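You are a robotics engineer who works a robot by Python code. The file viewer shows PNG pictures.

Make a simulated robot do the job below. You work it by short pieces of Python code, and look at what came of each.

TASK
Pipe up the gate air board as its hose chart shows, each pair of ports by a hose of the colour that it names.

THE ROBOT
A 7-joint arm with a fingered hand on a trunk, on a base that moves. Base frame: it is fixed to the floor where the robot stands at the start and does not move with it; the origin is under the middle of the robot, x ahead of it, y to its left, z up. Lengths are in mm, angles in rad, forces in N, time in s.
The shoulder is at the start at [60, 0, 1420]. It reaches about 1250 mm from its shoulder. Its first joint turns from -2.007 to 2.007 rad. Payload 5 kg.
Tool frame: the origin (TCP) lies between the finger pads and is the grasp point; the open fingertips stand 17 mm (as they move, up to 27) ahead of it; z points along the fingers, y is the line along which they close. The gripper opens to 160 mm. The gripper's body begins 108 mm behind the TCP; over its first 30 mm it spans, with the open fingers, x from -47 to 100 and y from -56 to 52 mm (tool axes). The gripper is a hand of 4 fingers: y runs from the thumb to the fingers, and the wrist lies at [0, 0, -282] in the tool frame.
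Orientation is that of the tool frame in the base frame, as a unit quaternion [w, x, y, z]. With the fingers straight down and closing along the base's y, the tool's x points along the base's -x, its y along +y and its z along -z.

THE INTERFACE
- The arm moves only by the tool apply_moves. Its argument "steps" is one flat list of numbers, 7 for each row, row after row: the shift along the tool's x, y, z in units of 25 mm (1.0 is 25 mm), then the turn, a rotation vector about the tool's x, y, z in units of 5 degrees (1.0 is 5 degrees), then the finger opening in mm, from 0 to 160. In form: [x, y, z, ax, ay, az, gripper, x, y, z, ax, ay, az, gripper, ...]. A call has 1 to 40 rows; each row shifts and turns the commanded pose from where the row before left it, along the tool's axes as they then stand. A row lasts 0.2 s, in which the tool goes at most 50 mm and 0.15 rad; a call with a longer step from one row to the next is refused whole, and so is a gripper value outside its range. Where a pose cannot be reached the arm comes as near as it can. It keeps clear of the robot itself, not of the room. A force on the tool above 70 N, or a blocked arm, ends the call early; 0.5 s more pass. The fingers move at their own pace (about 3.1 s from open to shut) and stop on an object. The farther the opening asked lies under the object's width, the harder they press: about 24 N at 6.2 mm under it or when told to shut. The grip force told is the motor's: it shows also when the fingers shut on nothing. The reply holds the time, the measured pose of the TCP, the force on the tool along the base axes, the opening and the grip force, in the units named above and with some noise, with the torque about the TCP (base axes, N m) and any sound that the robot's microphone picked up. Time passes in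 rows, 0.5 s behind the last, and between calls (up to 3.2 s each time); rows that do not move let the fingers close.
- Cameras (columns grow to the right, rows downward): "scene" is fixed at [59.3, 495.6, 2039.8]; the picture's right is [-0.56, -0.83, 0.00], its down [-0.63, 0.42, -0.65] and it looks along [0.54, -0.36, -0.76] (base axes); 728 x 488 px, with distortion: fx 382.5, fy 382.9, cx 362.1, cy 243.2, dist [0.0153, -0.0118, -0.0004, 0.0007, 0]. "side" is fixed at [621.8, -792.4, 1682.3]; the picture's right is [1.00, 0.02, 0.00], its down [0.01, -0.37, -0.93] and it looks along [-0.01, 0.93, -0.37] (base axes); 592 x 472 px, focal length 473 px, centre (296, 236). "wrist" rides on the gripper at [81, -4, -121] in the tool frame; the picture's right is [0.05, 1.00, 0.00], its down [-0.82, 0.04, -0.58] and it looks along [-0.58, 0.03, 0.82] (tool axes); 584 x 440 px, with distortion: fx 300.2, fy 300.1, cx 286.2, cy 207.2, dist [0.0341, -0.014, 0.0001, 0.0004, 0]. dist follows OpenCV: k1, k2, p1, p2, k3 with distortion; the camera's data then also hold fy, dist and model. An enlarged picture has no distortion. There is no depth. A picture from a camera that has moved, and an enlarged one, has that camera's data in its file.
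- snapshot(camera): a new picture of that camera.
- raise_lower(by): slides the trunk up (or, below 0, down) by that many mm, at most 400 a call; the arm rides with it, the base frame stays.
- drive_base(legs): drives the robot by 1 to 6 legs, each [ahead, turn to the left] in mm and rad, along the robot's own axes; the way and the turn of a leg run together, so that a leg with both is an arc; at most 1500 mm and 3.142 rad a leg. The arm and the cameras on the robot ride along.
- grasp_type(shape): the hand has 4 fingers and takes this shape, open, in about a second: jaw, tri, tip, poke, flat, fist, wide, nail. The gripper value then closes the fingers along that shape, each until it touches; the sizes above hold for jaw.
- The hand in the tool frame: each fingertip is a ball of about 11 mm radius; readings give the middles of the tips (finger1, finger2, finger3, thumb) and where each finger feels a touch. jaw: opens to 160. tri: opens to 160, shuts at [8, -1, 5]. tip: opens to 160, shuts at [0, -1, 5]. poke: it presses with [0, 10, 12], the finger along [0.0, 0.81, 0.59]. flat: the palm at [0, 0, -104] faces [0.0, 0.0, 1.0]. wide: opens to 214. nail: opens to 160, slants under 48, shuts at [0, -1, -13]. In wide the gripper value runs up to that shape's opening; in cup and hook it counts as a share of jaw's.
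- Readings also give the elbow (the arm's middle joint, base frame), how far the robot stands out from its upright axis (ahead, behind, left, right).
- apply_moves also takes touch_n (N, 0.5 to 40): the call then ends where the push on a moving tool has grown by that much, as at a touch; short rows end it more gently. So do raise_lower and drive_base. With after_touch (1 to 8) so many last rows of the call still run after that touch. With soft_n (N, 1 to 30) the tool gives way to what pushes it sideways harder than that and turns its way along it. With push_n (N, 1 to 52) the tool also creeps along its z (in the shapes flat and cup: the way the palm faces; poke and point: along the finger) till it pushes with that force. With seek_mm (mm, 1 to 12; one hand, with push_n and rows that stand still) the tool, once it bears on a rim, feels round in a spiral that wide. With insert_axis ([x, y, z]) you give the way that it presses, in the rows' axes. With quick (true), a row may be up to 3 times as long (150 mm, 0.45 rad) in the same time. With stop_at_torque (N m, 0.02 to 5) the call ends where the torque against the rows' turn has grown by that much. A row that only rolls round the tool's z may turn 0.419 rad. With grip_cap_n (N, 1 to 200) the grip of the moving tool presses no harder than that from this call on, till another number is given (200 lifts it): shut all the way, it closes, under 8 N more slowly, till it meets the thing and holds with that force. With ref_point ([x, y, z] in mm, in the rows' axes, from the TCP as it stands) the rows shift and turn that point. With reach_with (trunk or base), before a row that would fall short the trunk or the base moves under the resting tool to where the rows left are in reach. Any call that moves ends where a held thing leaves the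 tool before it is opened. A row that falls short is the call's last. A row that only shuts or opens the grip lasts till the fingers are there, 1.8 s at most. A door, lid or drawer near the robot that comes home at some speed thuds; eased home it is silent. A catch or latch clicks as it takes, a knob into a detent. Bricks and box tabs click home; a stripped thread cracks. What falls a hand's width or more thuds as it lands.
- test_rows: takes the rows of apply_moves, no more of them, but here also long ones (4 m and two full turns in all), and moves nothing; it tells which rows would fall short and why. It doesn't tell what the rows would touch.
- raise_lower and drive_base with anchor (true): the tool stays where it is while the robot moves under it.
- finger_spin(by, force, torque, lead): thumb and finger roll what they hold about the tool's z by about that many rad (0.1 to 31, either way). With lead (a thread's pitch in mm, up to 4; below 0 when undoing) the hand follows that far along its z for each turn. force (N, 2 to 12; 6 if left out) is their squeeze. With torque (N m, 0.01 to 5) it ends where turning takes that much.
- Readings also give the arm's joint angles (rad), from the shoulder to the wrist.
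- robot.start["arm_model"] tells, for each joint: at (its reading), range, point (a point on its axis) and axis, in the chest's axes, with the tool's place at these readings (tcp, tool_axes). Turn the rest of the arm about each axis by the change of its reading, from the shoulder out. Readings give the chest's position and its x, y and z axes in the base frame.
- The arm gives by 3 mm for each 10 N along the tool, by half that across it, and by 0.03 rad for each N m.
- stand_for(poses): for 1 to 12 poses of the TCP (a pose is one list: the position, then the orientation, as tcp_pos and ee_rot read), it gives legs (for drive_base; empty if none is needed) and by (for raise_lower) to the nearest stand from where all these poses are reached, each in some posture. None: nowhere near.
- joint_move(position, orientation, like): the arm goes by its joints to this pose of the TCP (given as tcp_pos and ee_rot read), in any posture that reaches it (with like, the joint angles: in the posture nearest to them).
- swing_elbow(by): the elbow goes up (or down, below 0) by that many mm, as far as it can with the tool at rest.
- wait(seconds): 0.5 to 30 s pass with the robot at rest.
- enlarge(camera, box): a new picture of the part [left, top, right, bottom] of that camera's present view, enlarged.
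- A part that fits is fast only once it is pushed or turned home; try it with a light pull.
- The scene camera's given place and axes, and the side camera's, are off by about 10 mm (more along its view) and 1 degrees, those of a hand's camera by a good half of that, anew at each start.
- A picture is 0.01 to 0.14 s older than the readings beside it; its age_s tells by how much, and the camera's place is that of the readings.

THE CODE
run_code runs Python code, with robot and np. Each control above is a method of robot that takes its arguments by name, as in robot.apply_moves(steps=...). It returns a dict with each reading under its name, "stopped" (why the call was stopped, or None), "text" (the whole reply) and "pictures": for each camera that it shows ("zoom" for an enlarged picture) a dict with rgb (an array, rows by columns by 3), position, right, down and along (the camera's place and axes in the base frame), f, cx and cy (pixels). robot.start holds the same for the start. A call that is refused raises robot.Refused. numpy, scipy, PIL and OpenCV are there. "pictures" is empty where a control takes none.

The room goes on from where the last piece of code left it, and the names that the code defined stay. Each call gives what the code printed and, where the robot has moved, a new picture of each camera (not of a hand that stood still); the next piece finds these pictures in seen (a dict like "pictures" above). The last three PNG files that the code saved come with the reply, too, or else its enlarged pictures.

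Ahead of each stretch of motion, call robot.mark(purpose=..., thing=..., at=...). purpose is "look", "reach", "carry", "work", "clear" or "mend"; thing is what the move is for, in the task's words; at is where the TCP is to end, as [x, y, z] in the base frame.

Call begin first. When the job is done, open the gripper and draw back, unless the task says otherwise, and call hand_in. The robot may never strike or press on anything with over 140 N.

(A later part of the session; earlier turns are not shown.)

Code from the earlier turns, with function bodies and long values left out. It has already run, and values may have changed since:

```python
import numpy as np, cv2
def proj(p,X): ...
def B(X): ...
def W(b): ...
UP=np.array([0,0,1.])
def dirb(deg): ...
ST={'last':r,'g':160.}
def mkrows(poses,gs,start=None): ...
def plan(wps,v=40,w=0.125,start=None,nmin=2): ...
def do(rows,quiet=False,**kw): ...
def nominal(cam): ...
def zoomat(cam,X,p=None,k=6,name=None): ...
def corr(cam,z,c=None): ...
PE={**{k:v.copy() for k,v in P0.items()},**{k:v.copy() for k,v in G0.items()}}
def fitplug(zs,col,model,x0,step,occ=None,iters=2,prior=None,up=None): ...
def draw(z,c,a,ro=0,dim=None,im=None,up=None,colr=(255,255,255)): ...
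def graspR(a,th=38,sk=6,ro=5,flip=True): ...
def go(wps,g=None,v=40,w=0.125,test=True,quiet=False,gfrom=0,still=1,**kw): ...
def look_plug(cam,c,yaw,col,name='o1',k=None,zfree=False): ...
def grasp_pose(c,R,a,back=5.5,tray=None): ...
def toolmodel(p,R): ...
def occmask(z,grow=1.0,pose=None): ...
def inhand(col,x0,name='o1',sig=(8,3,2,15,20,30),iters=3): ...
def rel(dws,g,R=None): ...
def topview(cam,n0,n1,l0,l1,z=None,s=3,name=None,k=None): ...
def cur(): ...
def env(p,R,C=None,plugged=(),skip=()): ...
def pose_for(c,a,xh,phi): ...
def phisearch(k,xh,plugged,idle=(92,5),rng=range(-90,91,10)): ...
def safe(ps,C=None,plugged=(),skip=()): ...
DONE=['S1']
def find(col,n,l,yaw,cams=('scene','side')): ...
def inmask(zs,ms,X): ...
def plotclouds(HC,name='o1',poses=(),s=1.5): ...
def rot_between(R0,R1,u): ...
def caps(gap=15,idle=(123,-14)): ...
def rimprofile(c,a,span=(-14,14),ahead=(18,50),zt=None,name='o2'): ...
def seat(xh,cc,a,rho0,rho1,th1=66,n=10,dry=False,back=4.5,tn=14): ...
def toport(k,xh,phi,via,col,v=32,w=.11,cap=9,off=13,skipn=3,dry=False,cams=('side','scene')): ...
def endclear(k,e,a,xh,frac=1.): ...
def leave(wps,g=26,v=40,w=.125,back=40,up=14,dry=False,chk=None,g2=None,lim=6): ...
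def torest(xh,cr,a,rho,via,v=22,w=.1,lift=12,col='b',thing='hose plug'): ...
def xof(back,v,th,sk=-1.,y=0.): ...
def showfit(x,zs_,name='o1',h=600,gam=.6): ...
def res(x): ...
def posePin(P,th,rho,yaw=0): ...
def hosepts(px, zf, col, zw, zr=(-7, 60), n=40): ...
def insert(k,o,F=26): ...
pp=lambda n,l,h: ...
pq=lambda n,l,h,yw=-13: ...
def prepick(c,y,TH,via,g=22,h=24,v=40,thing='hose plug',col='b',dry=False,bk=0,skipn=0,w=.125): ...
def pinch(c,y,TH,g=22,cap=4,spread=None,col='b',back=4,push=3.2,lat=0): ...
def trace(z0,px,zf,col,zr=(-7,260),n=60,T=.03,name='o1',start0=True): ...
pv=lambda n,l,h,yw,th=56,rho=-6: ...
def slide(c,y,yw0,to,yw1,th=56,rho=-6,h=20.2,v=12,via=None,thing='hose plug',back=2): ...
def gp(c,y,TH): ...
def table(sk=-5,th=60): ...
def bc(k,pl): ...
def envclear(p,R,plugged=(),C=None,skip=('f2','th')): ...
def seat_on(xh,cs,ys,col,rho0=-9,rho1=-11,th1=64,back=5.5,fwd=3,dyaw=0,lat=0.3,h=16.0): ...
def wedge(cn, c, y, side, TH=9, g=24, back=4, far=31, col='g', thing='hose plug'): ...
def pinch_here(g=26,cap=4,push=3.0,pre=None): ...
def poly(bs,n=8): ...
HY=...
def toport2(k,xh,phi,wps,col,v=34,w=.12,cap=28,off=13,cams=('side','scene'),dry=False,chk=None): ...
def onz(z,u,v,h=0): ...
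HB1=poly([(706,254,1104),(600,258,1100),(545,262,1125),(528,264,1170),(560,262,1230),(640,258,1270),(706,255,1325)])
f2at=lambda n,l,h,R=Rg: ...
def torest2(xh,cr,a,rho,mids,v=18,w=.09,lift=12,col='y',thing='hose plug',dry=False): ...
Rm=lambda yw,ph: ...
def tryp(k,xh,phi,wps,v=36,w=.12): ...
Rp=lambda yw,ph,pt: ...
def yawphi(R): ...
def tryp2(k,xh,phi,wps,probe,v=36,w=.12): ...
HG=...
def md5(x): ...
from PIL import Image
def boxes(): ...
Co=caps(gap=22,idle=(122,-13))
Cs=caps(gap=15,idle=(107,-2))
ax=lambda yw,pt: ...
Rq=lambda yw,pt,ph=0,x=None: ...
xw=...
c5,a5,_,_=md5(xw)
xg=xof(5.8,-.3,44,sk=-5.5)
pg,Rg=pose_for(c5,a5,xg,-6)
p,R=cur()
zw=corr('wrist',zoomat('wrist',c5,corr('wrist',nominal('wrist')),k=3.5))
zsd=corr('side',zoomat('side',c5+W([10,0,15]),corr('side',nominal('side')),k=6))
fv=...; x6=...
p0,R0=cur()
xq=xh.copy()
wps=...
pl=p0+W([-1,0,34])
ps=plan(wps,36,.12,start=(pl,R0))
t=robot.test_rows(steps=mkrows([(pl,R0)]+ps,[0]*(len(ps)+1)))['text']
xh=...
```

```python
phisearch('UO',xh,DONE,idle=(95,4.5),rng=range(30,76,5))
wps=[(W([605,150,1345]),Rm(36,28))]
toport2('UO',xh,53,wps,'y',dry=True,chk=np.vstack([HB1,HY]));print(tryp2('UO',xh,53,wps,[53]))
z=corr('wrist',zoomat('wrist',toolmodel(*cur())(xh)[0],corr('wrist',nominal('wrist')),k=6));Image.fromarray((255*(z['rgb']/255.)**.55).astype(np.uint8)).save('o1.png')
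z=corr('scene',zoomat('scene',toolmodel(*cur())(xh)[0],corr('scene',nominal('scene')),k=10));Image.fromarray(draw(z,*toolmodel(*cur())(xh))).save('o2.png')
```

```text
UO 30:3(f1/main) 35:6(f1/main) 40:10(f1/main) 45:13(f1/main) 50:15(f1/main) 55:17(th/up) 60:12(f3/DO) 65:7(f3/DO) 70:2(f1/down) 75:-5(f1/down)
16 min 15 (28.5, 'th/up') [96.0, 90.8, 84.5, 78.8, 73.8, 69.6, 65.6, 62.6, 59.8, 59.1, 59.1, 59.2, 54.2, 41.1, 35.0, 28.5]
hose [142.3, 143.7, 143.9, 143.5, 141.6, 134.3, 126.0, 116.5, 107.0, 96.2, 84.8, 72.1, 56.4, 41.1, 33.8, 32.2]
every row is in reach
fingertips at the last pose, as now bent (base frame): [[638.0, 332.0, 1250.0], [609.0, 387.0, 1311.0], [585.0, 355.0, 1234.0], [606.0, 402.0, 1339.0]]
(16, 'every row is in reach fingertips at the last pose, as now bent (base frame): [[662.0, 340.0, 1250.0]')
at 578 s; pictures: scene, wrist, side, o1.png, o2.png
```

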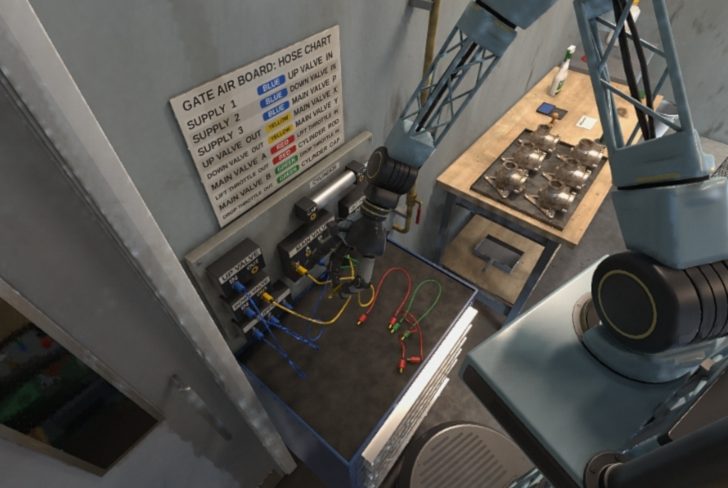

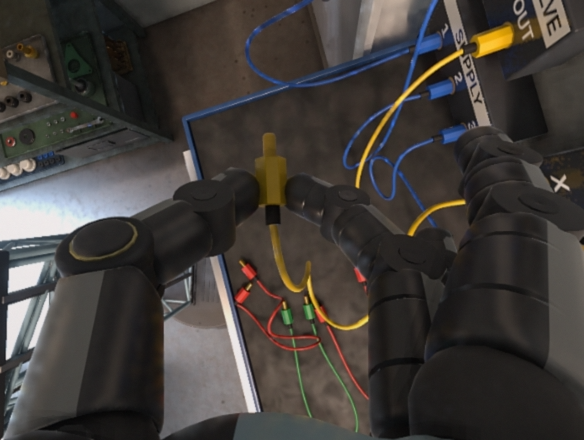

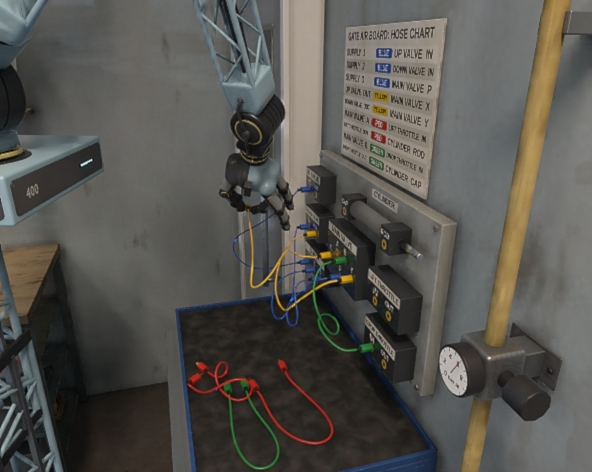

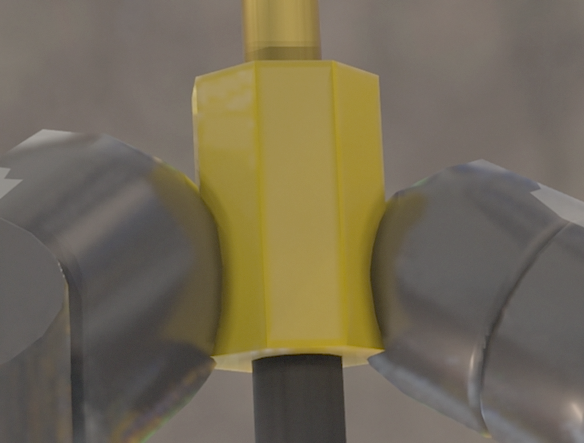

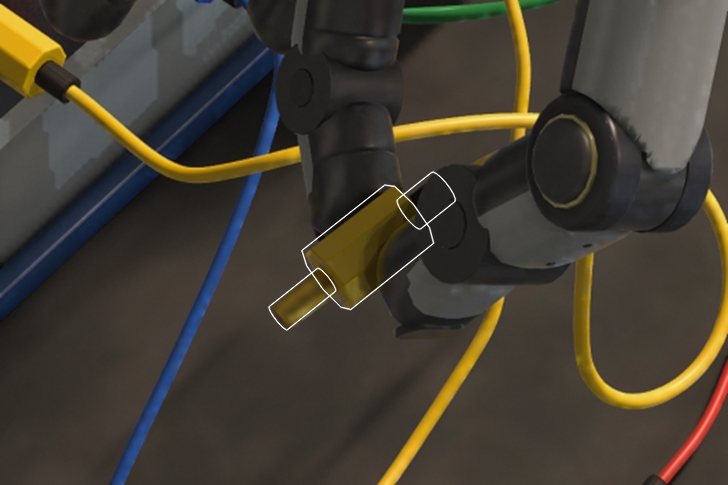

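```python
o=toport2('UO',xh,52,wps,'y')
```

```text
16 min 15 (28.5, 'th/up') [96.1, 90.9, 84.7, 79.0, 74.1, 69.8, 65.8, 62.7, 59.9, 59.0, 59.0, 58.8, 54.0, 40.8, 34.6, 28.5]
stopped: None | B [ 693.5  192.1 1325.1]
{'time': 582.1, 'tcp_pos': [604.9, 389.7, 1325.1], 'ft_force': [0.7, -0.1, 0.0], 'wrist_torque': [0.0, 0.0, 0.02], 'width': 11.7, 'grasp_force': 24.0, 'fingertips': [[30.4, 95.0, 4.3], [-1.0, 13.8, 6.2], [-29.7, 94.7, 5.1], [-0.2, -17.7, 3.1]], 'joint angles': [0.719, 1.824, 1.323, 2.286, 0.398, -0.721, 0.651], 'elbow': [447.3, -283.6, 1477.6]}
['touch: [-, [0.2, 7.4, 4.3], -, [0.0, -9.3, 5.1]]', "joints allow a turn about the tool's z of: [0.0, -6.283]", 'stops so far: 1, the hardest at 77 N']
err [ 0.2  0.2 -2.1] [-0.01  0.25 -0.07]
in hand [ 3.5 -1.5  7.9 42.2 -4.1 16.8] fit 46 tip [ 725.6  193.2 1320.6] pitch -2.6 yaw -1.3
wrist ring off [1.9 2.5] q 0.46; side ring off [ 0.  -0.1] q 0.27; scene ring off [-0. -0.] q 0.67; side depth -0.8 score 0.65 lever 0.25; scene depth 1.6 score 0.06 lever 0.93; 
port - tip [12.1  1.7  2.4] depth shift -0.2
at 582 s; pictures: scene, wrist, side, o1.png, o2.png
```

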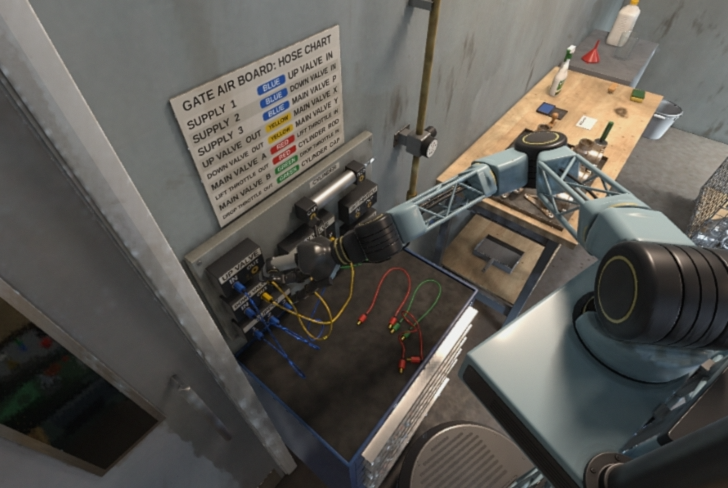

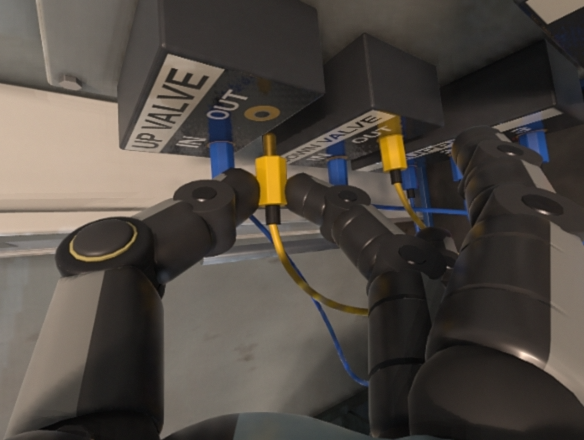

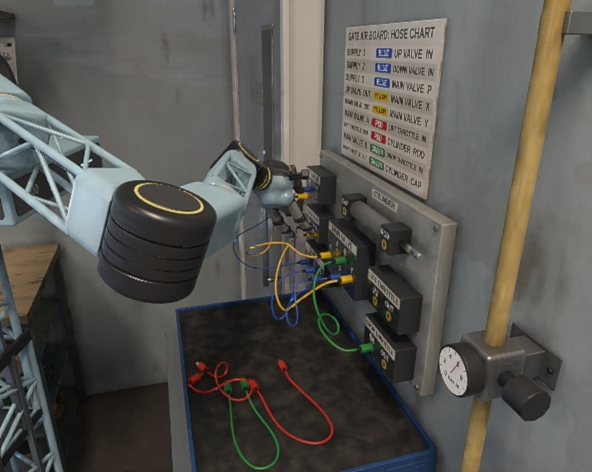

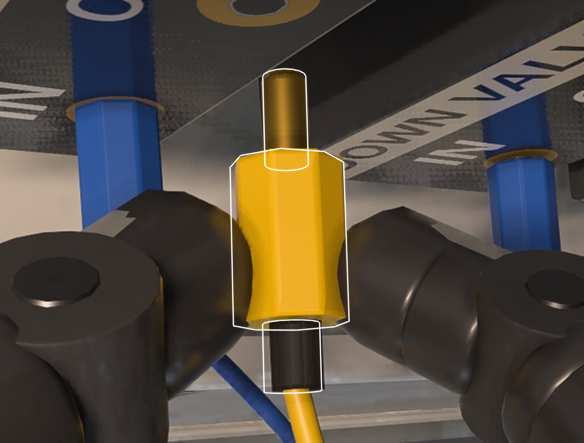

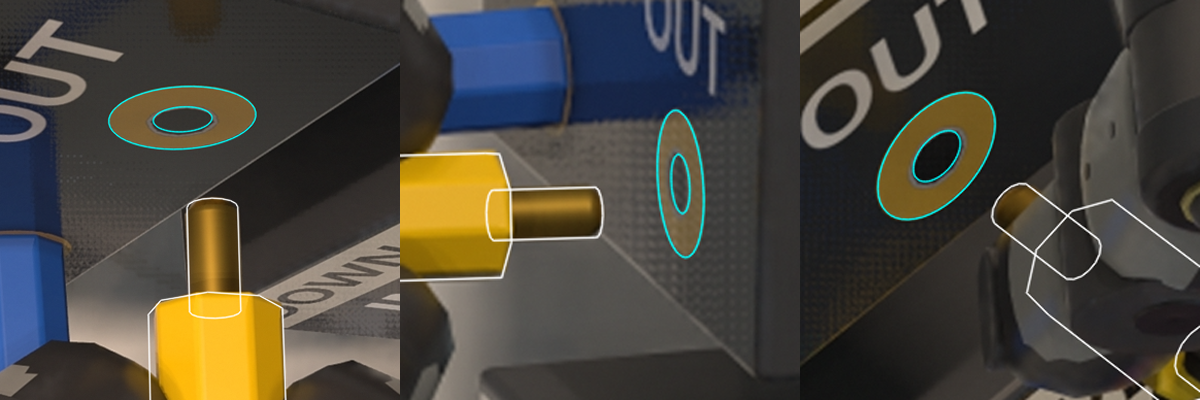

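```python
r=insert('UO',o)
```

```text
{'f2': (8.3, 'up'), 'th': (4.9, 'up'), 'f1': (15.4, 'main'), 'f3': (21.9, 'DO'), 'cam': (51.2, 'cap'), 'palm': (79.5, 'up')}
stopped: stopped in row 11: the force on the tool changed by as much as was asked; the commanded pose now lies on the row's line, as far along as the tool got | B [ 713.3  192.6 1326. ]
{'time': 584.9, 'tcp_pos': [623.7, 396.1, 1326.0], 'ft_force': [-1.3, -0.5, -0.4], 'wrist_torque': [0.01, 0.0, -0.01], 'width': 11.8, 'grasp_force': 23.9, 'fingertips': [[30.4, 95.0, 4.3], [-1.0, 13.8, 6.2], [-29.7, 94.7, 5.1], [-0.2, -17.7, 3.1]], 'joint angles': [0.709, 1.817, 1.319, 2.236, 0.377, -0.649, 0.623], 'elbow': [454.3, -281.4, 1482.3]}
['touch: [-, [0.2, 7.3, 5.1], -, [0.2, -8.2, 4.9]]', "joints allow a turn about the tool's z of: [0.0, -6.283]", 'stops so far: 1, the hardest at 77 N', "stopped in row 11: the force on the tool changed by as much as was asked; the commanded pose now lies on the row's line, as far along as the tool got"]
stem in by 9.3
stopped: None | B [ 722.5  193.5 1326.2]
{'time': 586.3, 'tcp_pos': [632.2, 399.7, 1326.2], 'ft_force': [-20.5, -6.9, -0.9], 'wrist_torque': [-0.02, 0.07, 0.02], 'width': 12.6, 'grasp_force': 24.1, 'fingertips': [[30.4, 95.0, 4.3], [0.6, 15.2, 5.4], [-29.7, 94.7, 5.1], [-0.5, -16.4, 3.5]], 'joint angles': [0.696, 1.803, 1.321, 2.211, 0.394, -0.627, 0.621], 'elbow': [457.2, -276.0, 1486.2]}
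['mean force: [-12.08, -2.97, -0.56]', 'touch: [-, [0.3, 8.3, 5.0], -, [-0.1, -7.9, 3.7]]', "joints allow a turn about the tool's z of: [0.0, -6.283]", 'heard: snap', 'stops so far: 1, the hardest at 77 N']
['S1', 'S2', 'DI', 'UI', 'P', 'S3', 'Y', 'DO', 'B', 'TI', 'X', 'UO']
at 586 s; pictures: scene, wrist, side, o2.png
```

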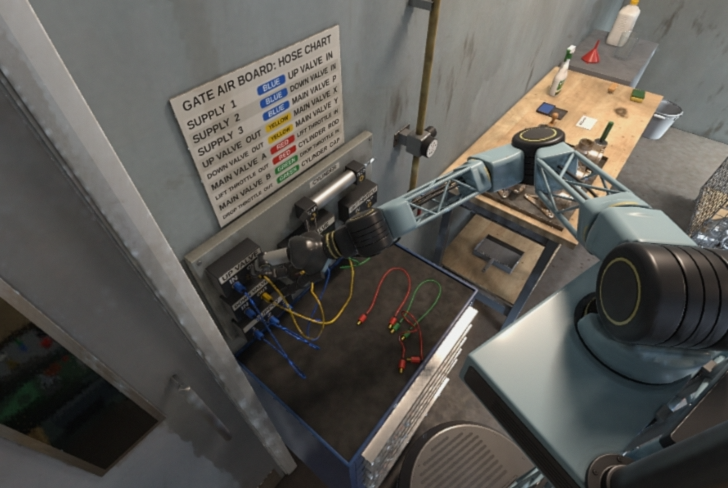

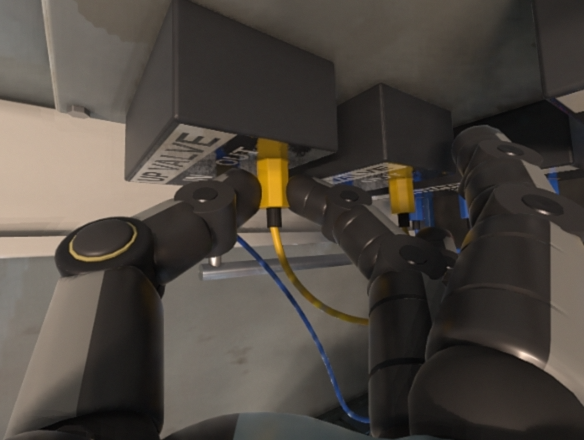

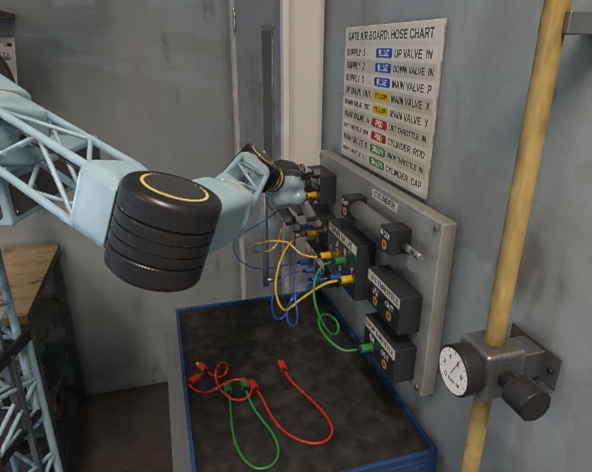

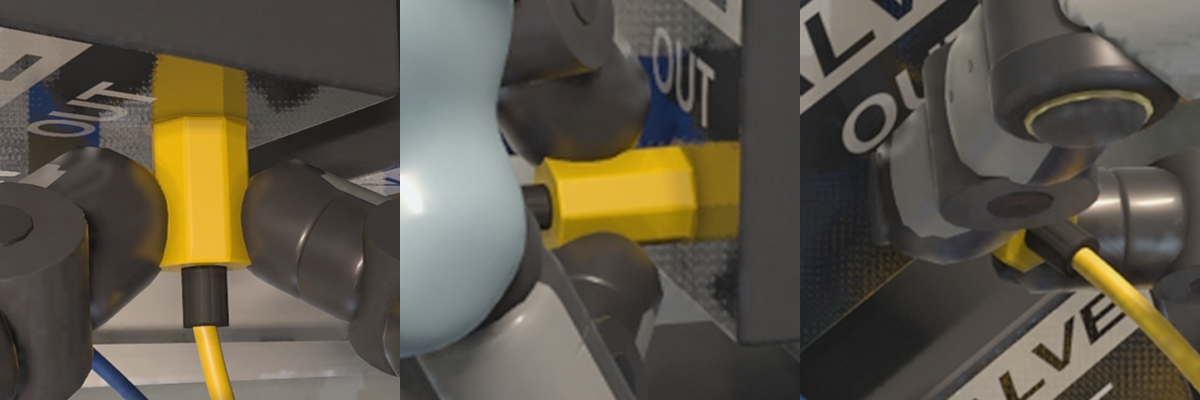

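```python
Xc=W([620,110,1230])
zs1=corr('scene',zoomat('scene',Xc,corr('scene',nominal('scene')),k=4));zs2=corr('side',zoomat('side',Xc,corr('side',nominal('side')),k=3.5))
Image.fromarray(zs1['rgb']).save('o1.png');Image.fromarray(zs2['rgb']).save('o2.png')
Image.fromarray(topview('scene',340,700,-330,120,s=2.5)).save('o3.png')
```

```text
at 586 s; pictures: o1.png, o2.png, o3.png
```

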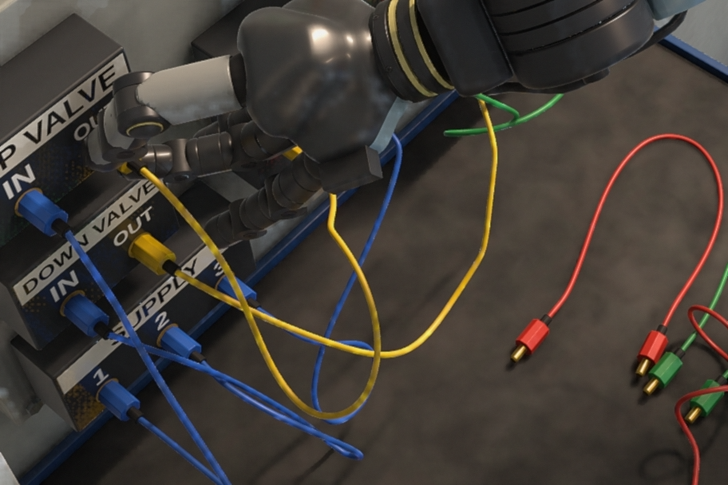

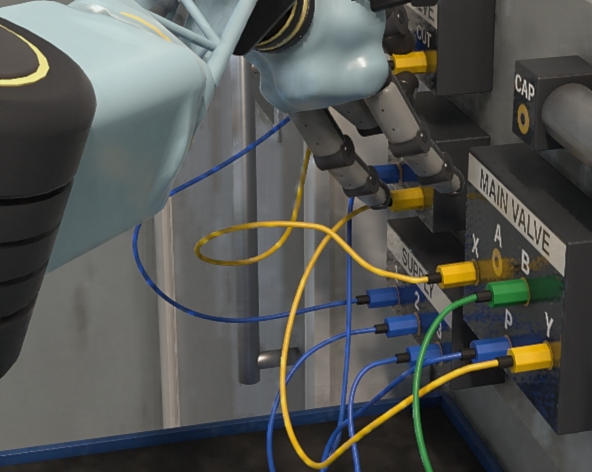

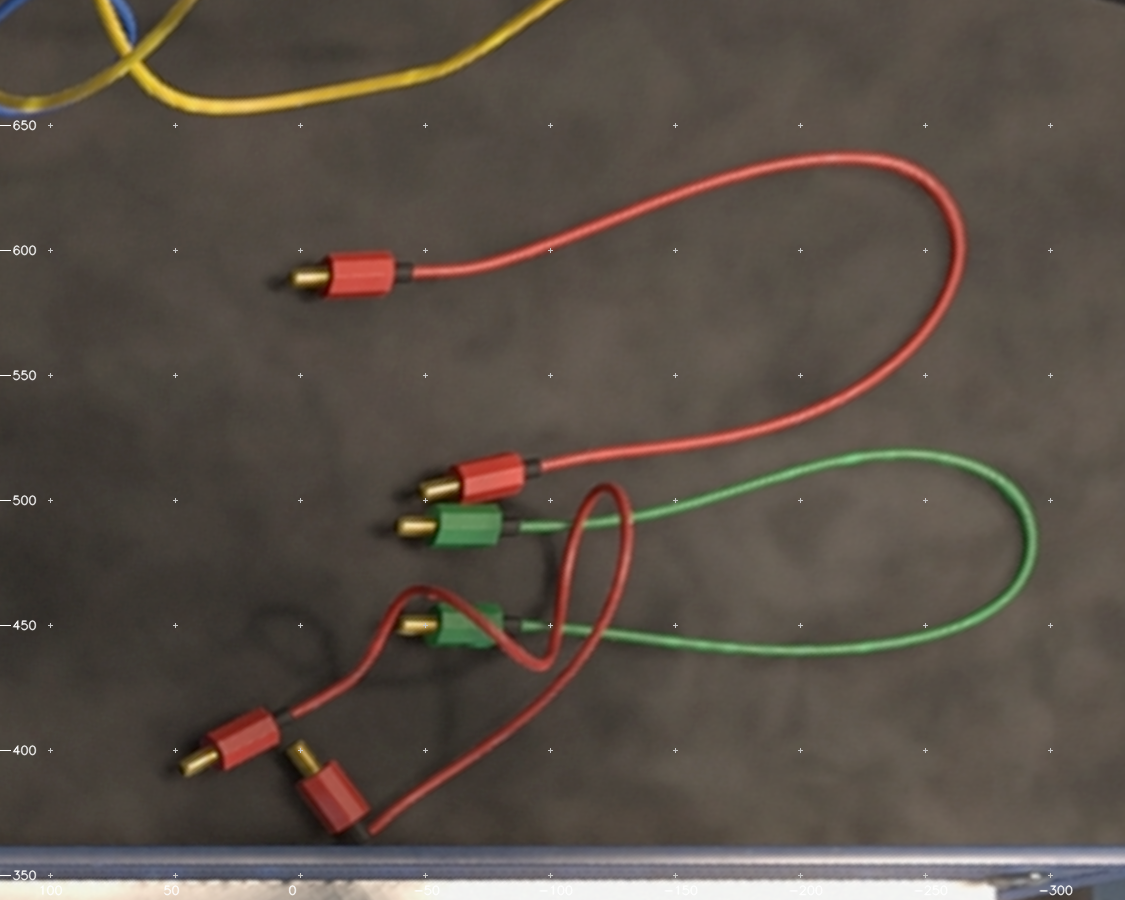

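```python
HX=trace(zs1,[(145,170),(200,230),(245,305),(275,375),(305,410),(340,414),(370,385),(377,330),(358,275),(332,228),(333,198)],[zs2],'y',zr=(190,380),start0=False,name='o1')
print(np.array([B(x) for x in HX[::5]]).round(0))
HY=trace(zs1,[(175,268),(250,308),(320,338),(385,354),(440,320),(483,250),(493,150),(483,100)],[zs2],'y',zr=(60,280),start0=False,name='o2')
print(np.array([B(x) for x in HY[::5]]).round(0))
p,R=cur();print([B(p+R@t).round(0) for t in np.array(ST['last']['fingertips'])],B(p+R@[-30,125,-15]).round(0))
cR,yR=find('r',404.4,23,117)
```

```text
[[ 809.  140. 1179.]
 [ 773.  143. 1173.]
 [ 741.  147. 1161.]
 [ 697.  163. 1172.]
 [ 645.  188. 1205.]
 [ 614.  202. 1203.]
 [ 584.  208. 1198.]
 [ 562.  190. 1197.]
 [ 561.  166. 1210.]
 [ 577.  145. 1226.]
 [ 604.  132. 1233.]
 [ 638.  118. 1232.]]
[[ 790.  152. 1085.]
 [ 754.  146. 1085.]
 [ 724.  137. 1076.]
 [ 694.  126. 1067.]
 [ 664.  114. 1058.]
 [ 638.   96. 1052.]
 [ 616.   75. 1070.]
 [ 606.   49. 1091.]
 [ 611.   17. 1098.]
 [ 617.   -7. 1121.]
 [ 628.  -26. 1145.]
 [ 645.  -43. 1168.]]
[array([ 739.,  128., 1253.]), array([ 723.,  188., 1311.]), array([ 695.,  164., 1235.]), array([ 723.,  204., 1338.])] [ 679.  136. 1218.]
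scene plug [404.3  23.5 117.5] moved [-0.1  0.5] fit 63
side plug [404.3  23.4 117. ] moved [-0.1  0.4] fit 37
at 586 s; pictures: o1.png, o2.png
```

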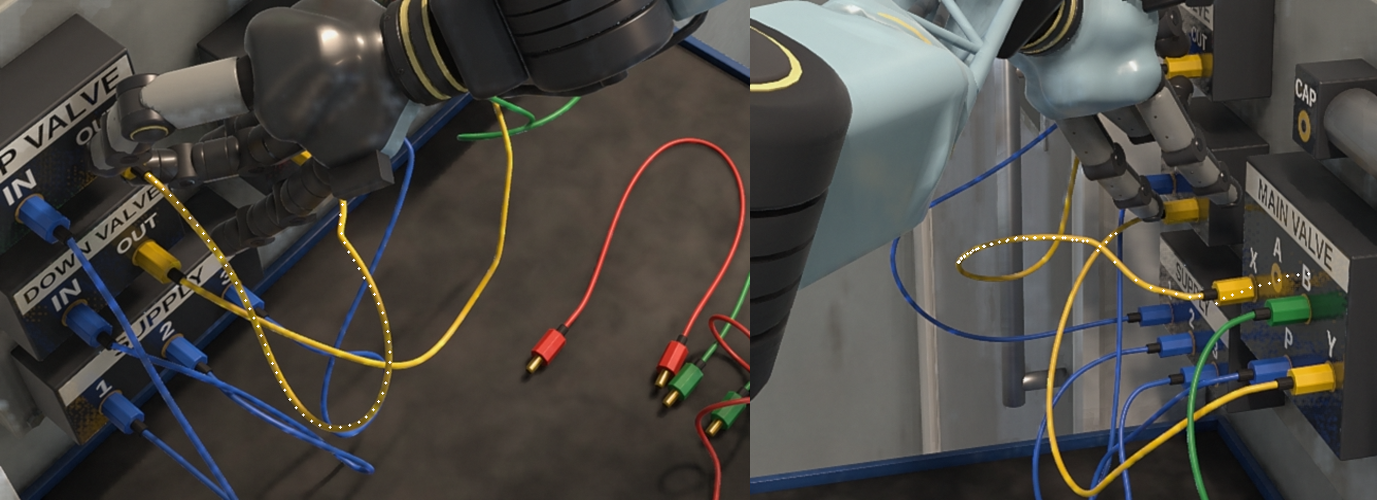

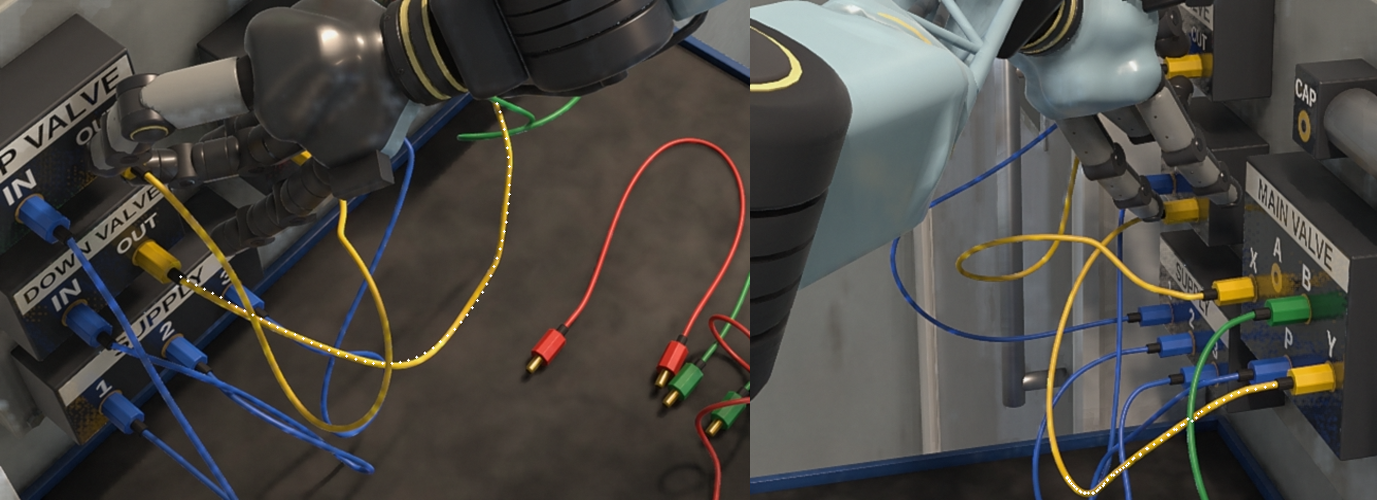

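```python
HX=poly([(700,195.5,1324.7),(675,197,1310),(650,200,1260),(635,200,1215),(614,202,1203),(584,208,1198),(562,190,1197),(561,166,1210),(577,145,1226),(604,132,1233),(638,118,1232),(660,95,1215),(685,76,1205),(704,72,1204)])
HY=poly([(704,195.5,1215),(660,180,1205),(620,150,1160),(608,110,1100),(616,75,1070),(606,49,1091),(611,17,1098),(617,-7,1121),(628,-26,1145),(645,-43,1168),(704,-63,1180)])
HALL=np.vstack([HX[10:],HY,HB1,HG])
p,R=cur();b0=B(p)
a=dirb(yR);Rg=graspR(a,9,0,-1.8);pg=grasp_pose(cR,Rg,a,back=3)
wps=[(W(b0+[-28,-24,45]),R),(W(b0+[-85,-45,90]),Rq(12,-6,35,xh)),(W([510,80,1340]),Rq(55,-18,10,xh)),(W([425,38,1160]),rot_between(Rq(100,-30,0,xh),Rg,.3)),(pg+UP*26+a*8,Rg)]
leave(wps,g=22,g2=21,back=16,up=12,chk=HALL,dry=True,v=44,w=.13)
```

```text
rows 28 min clear 22 (24.8, 'th/rimF') [42.7, 67.5, 77.7, 82.4, 86.7, 91.9, 97.2, 102.5, 107.7, 112.7, 117.2, 116.6, 114.8, 116.5, 116.3, 116.8, 124.9, 132.3, 144.3, 110.7, 63.2, 34.1, 24.8, 24.8]
hose [22.9, 17.5, 19.6, 40.8, 77.4, 108.5, 121.1, 130.0, 139.2, 139.9, 135.2, 132.1, 128.9, 123.9, 115.7, 107.1, 97.0, 82.4, 71.8, 68.3, 72.7, 63.5, 57.0, 74.4, 92.1, 98.2, 98.2]
at 586 s; pictures: scene, wrist, side
```

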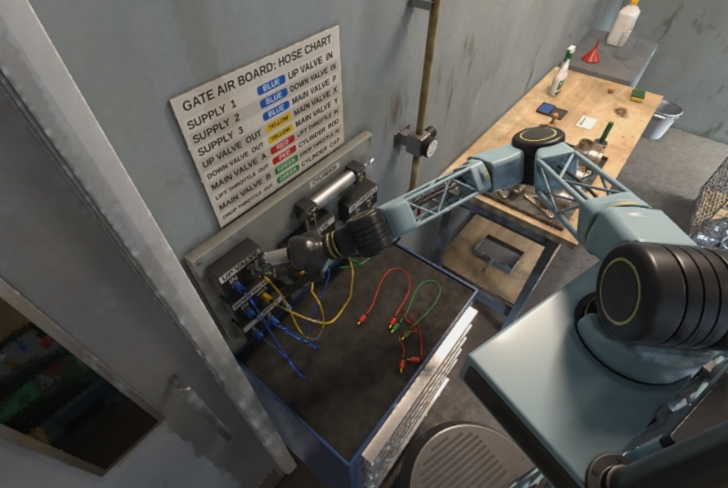

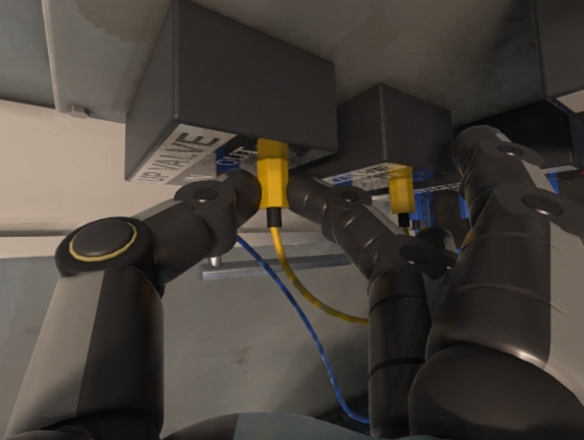

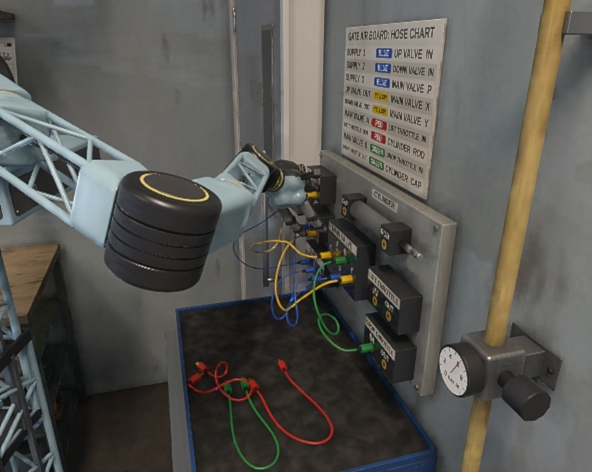

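```python
r=leave(wps,g=22,g2=21,back=16,up=12,v=44,w=.13)
if r: cR,yR=look_plug('wrist',cR,yR,'r')
for th in (36,44,52,62,70):
    print(th,end=' ');phisearch('A',xof(5.8,0,th,sk=-4),DONE,idle=(95,4.5),rng=list(range(-130,-60,10))+list(range(-60,80,20))+list(range(80,131,10)))
```

```text
rows 28 min clear 22 (24.8, 'th/rimF') [42.7, 67.5, 77.7, 82.4, 86.7, 91.9, 97.2, 102.5, 107.7, 112.7, 117.2, 116.6, 114.8, 116.5, 116.3, 116.8, 124.9, 132.3, 144.3, 110.7, 63.2, 34.1, 24.8, 24.8]
stopped: None | B [ 401.    27.2 1002.9]
{'time': 592.2, 'tcp_pos': [374.7, 145.3, 1002.9], 'ft_force': [-0.1, -0.1, 0.2], 'wrist_torque': [0.01, -0.04, 0.0], 'width': 22.5, 'grasp_force': 0.1, 'fingertips': [[29.6, 125.0, -15.9], [0.4, 21.1, 5.2], [-30.4, 123.9, -14.9], [-0.2, -23.3, 4.0]], 'joint angles': [0.513, 1.518, 0.717, 2.286, 1.079, -0.794, -2.03], 'elbow': [508.4, -221.8, 1577.6]}
["joints allow a turn about the tool's z of: [1.222, -4.189]", 'stops so far: 1, the hardest at 77 N']
err [-1.5 -0.1 -2.1]
wrist plug [406.7  22.6 117.1] moved [ 2.4 -0.9] fit 25
36 A -130:-2(cam/S3) -120:2(f1/main) -110:8(f1/main) -100:-16(cam/DO) -90:-8(cam/DO) -80:-7(th/X) -70:-16(th/X) -60:-12(th/X) -40:-1(th/X) -20:-13(f1/main) 0:-13(f1/main) 20:-13(f1/main) 40:-17(f1/Y) 60:-15(f1/Y) 80:-4(f1/Y) 90:-7(f2/P) 100:-11(f2/P) 110:-4(f2/P) 120:1(th/B) 130:-6(th/B)
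44 A -130:0(f1/main) -120:3(f1/main) -110:12(f1/main) -100:-10(cam/DO) -90:-0(cam/DO) -80:-6(th/X) -70:-14(th/X) -60:-13(th/X) -40:-1(th/X) -20:-10(f1/main) 0:-10(f1/main) 20:-11(f2/B) 40:-16(f1/Y) 60:-11(f1/Y) 80:-1(f2/P) 90:-6(f2/P) 100:-5(f2/P) 110:2(f2/P) 120:4(th/B) 130:-3(th/B)
52 A -130:1(th/P) -120:5(f1/main) -110:13(th/P) -100:11(cam/DO) -90:5(th/X) -80:-4(th/X) -70:-12(th/X) -60:-14(th/X) -40:-1(th/X) -20:-8(f1/main) 0:-8(f3/Y) 20:-11(f2/B) 40:-16(f1/Y) 60:-2(f1/main) 80:-1(f2/P) 90:-2(f2/P) 100:2(f2/P) 110:8(f2/P) 120:6(th/B) 130:-1(th/B)
62 A -130:-0(th/P) -120:7(th/P) -110:13(th/P) -100:14(th/X) -90:8(th/X) -80:-0(th/X) -70:-8(th/X) -60:-12(th/X) -40:-0(th/X) -20:-4(f1/main) 0:-5(f2/B) 20:-11(f1/Y) 40:-10(f1/Y) 60:2(f1/main) 80:1(f2/P) 90:4(f2/P) 100:10(f2/P) 110:15(th/B) 120:9(th/B) 130:2(th/B)
70 A -130:0(th/P) -120:6(th/P) -110:13(th/P) -100:16(th/X) -90:10(th/X) -80:2(th/X) -70:-5(th/X) -60:-10(th/X) -40:-1(th/X) -20:-2(f3/Y) 0:-6(f2/B) 20:-14(f1/Y) 40:-0(f1/main) 60:4(f2/P) 80:5(f2/P) 90:11(f2/P) 100:17(f2/P) 110:13(f2/X) 120:7(f2/X) 130:2(f2/X)
at 592 s; pictures: scene, wrist, side, o1.png
```

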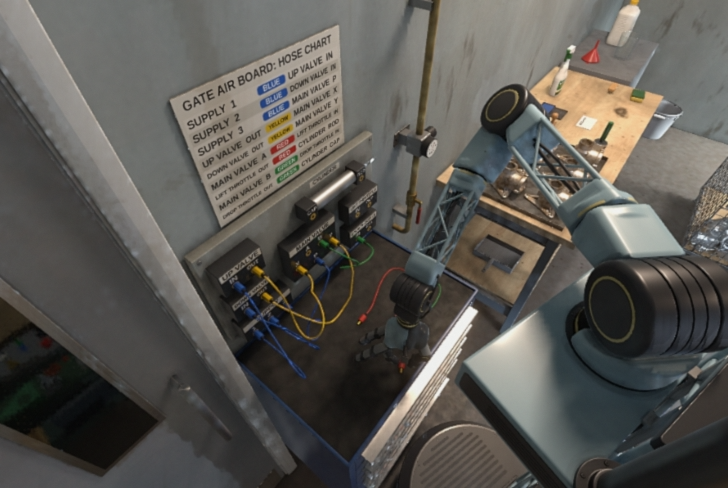

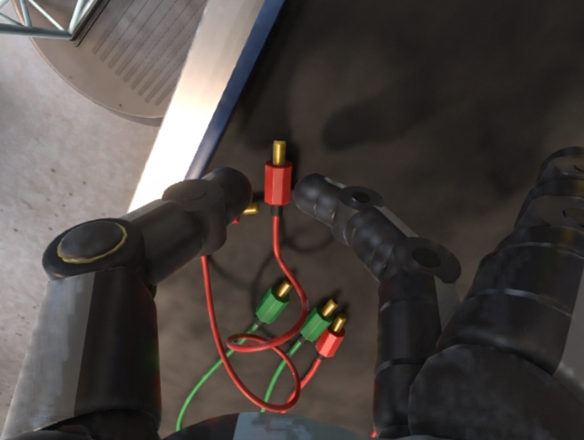

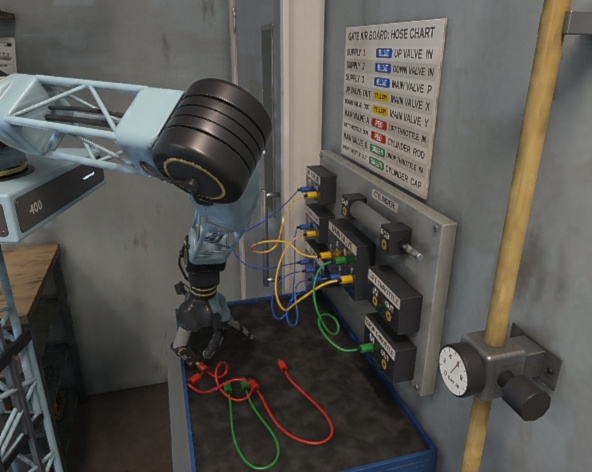

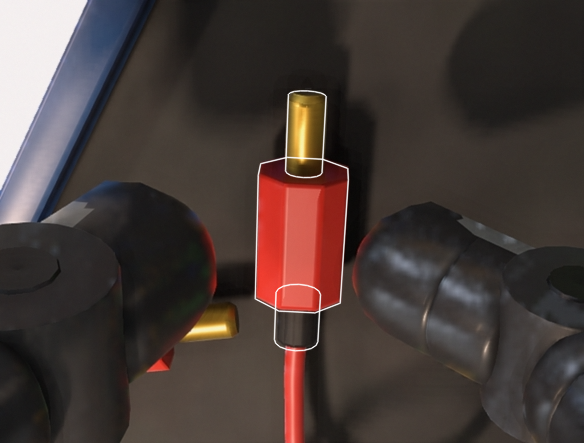

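```python
print({k:B(v)[1:].round(1).tolist() for k,v in PE.items()})
Xc=W([670,10,1170])
zs1=corr('scene',zoomat('scene',Xc,corr('scene',nominal('scene')),k=4));zs2=corr('side',zoomat('side',Xc,corr('side',nominal('side')),k=3.5))
for z,nm in ((zs1,'o1'),(zs2,'o2')):
    im=cv2.resize(z['rgb'],None,fx=1.6,fy=1.6,interpolation=cv2.INTER_CUBIC)
    for H,cl in ((HX,(255,255,255)),(HY,(255,0,255)),(HG,(0,255,255))):
        for u in proj(z,H[::2])*1.6: cv2.circle(im,(int(u[0]),int(u[1])),1,cl,-1)
    Image.fromarray(im).save(nm+'.png')
```

```text
{'UI': [251.5, 1324.8], 'UO': [195.5, 1324.7], 'DI': [251.7, 1214.8], 'DO': [195.7, 1214.7], 'S1': [254.0, 1104.7], 'S2': [199.0, 1104.7], 'S3': [144.3, 1104.4], 'X': [72.0, 1204.5], 'A': [29.0, 1230.4], 'B': [-21.0, 1230.3], 'Y': [-63.8, 1204.3], 'P': [4.1, 1176.3], 'CAP': [-6.3, 1345.3], 'ROD': [-205.8, 1345.0], 'LI': [-185.7, 1214.1], 'LO': [-245.5, 1214.0], 'TI': [-185.5, 1103.9], 'TO': [-245.5, 1103.8], 'r1a': [207.9, 968.2], 'r1b': [216.2, 968.3], 'y1a': [229.6, 968.3], 'y1b': [234.8, 968.3], 'y2a': [206.0, 968.2], 'y2b': [206.7, 968.3], 'g1a': [240.0, 968.3], 'g1b': [239.9, 968.1], 'b1a': [264.1, 968.3], 'b1b': [267.3, 968.2], 'b2a': [-58.4, 968.1], 'b2b': [-57.3, 968.3], 'b3a': [-76.5, 968.3], 'b3b': [-76.7, 968.3], 'r2a': [-77.3, 968.4], 'r2b': [-82.0, 968.4], 'g2a': [-66.4, 968.3], 'g2b': [-67.2, 968.3]}
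at 592 s; pictures: o1.png, o2.png
```

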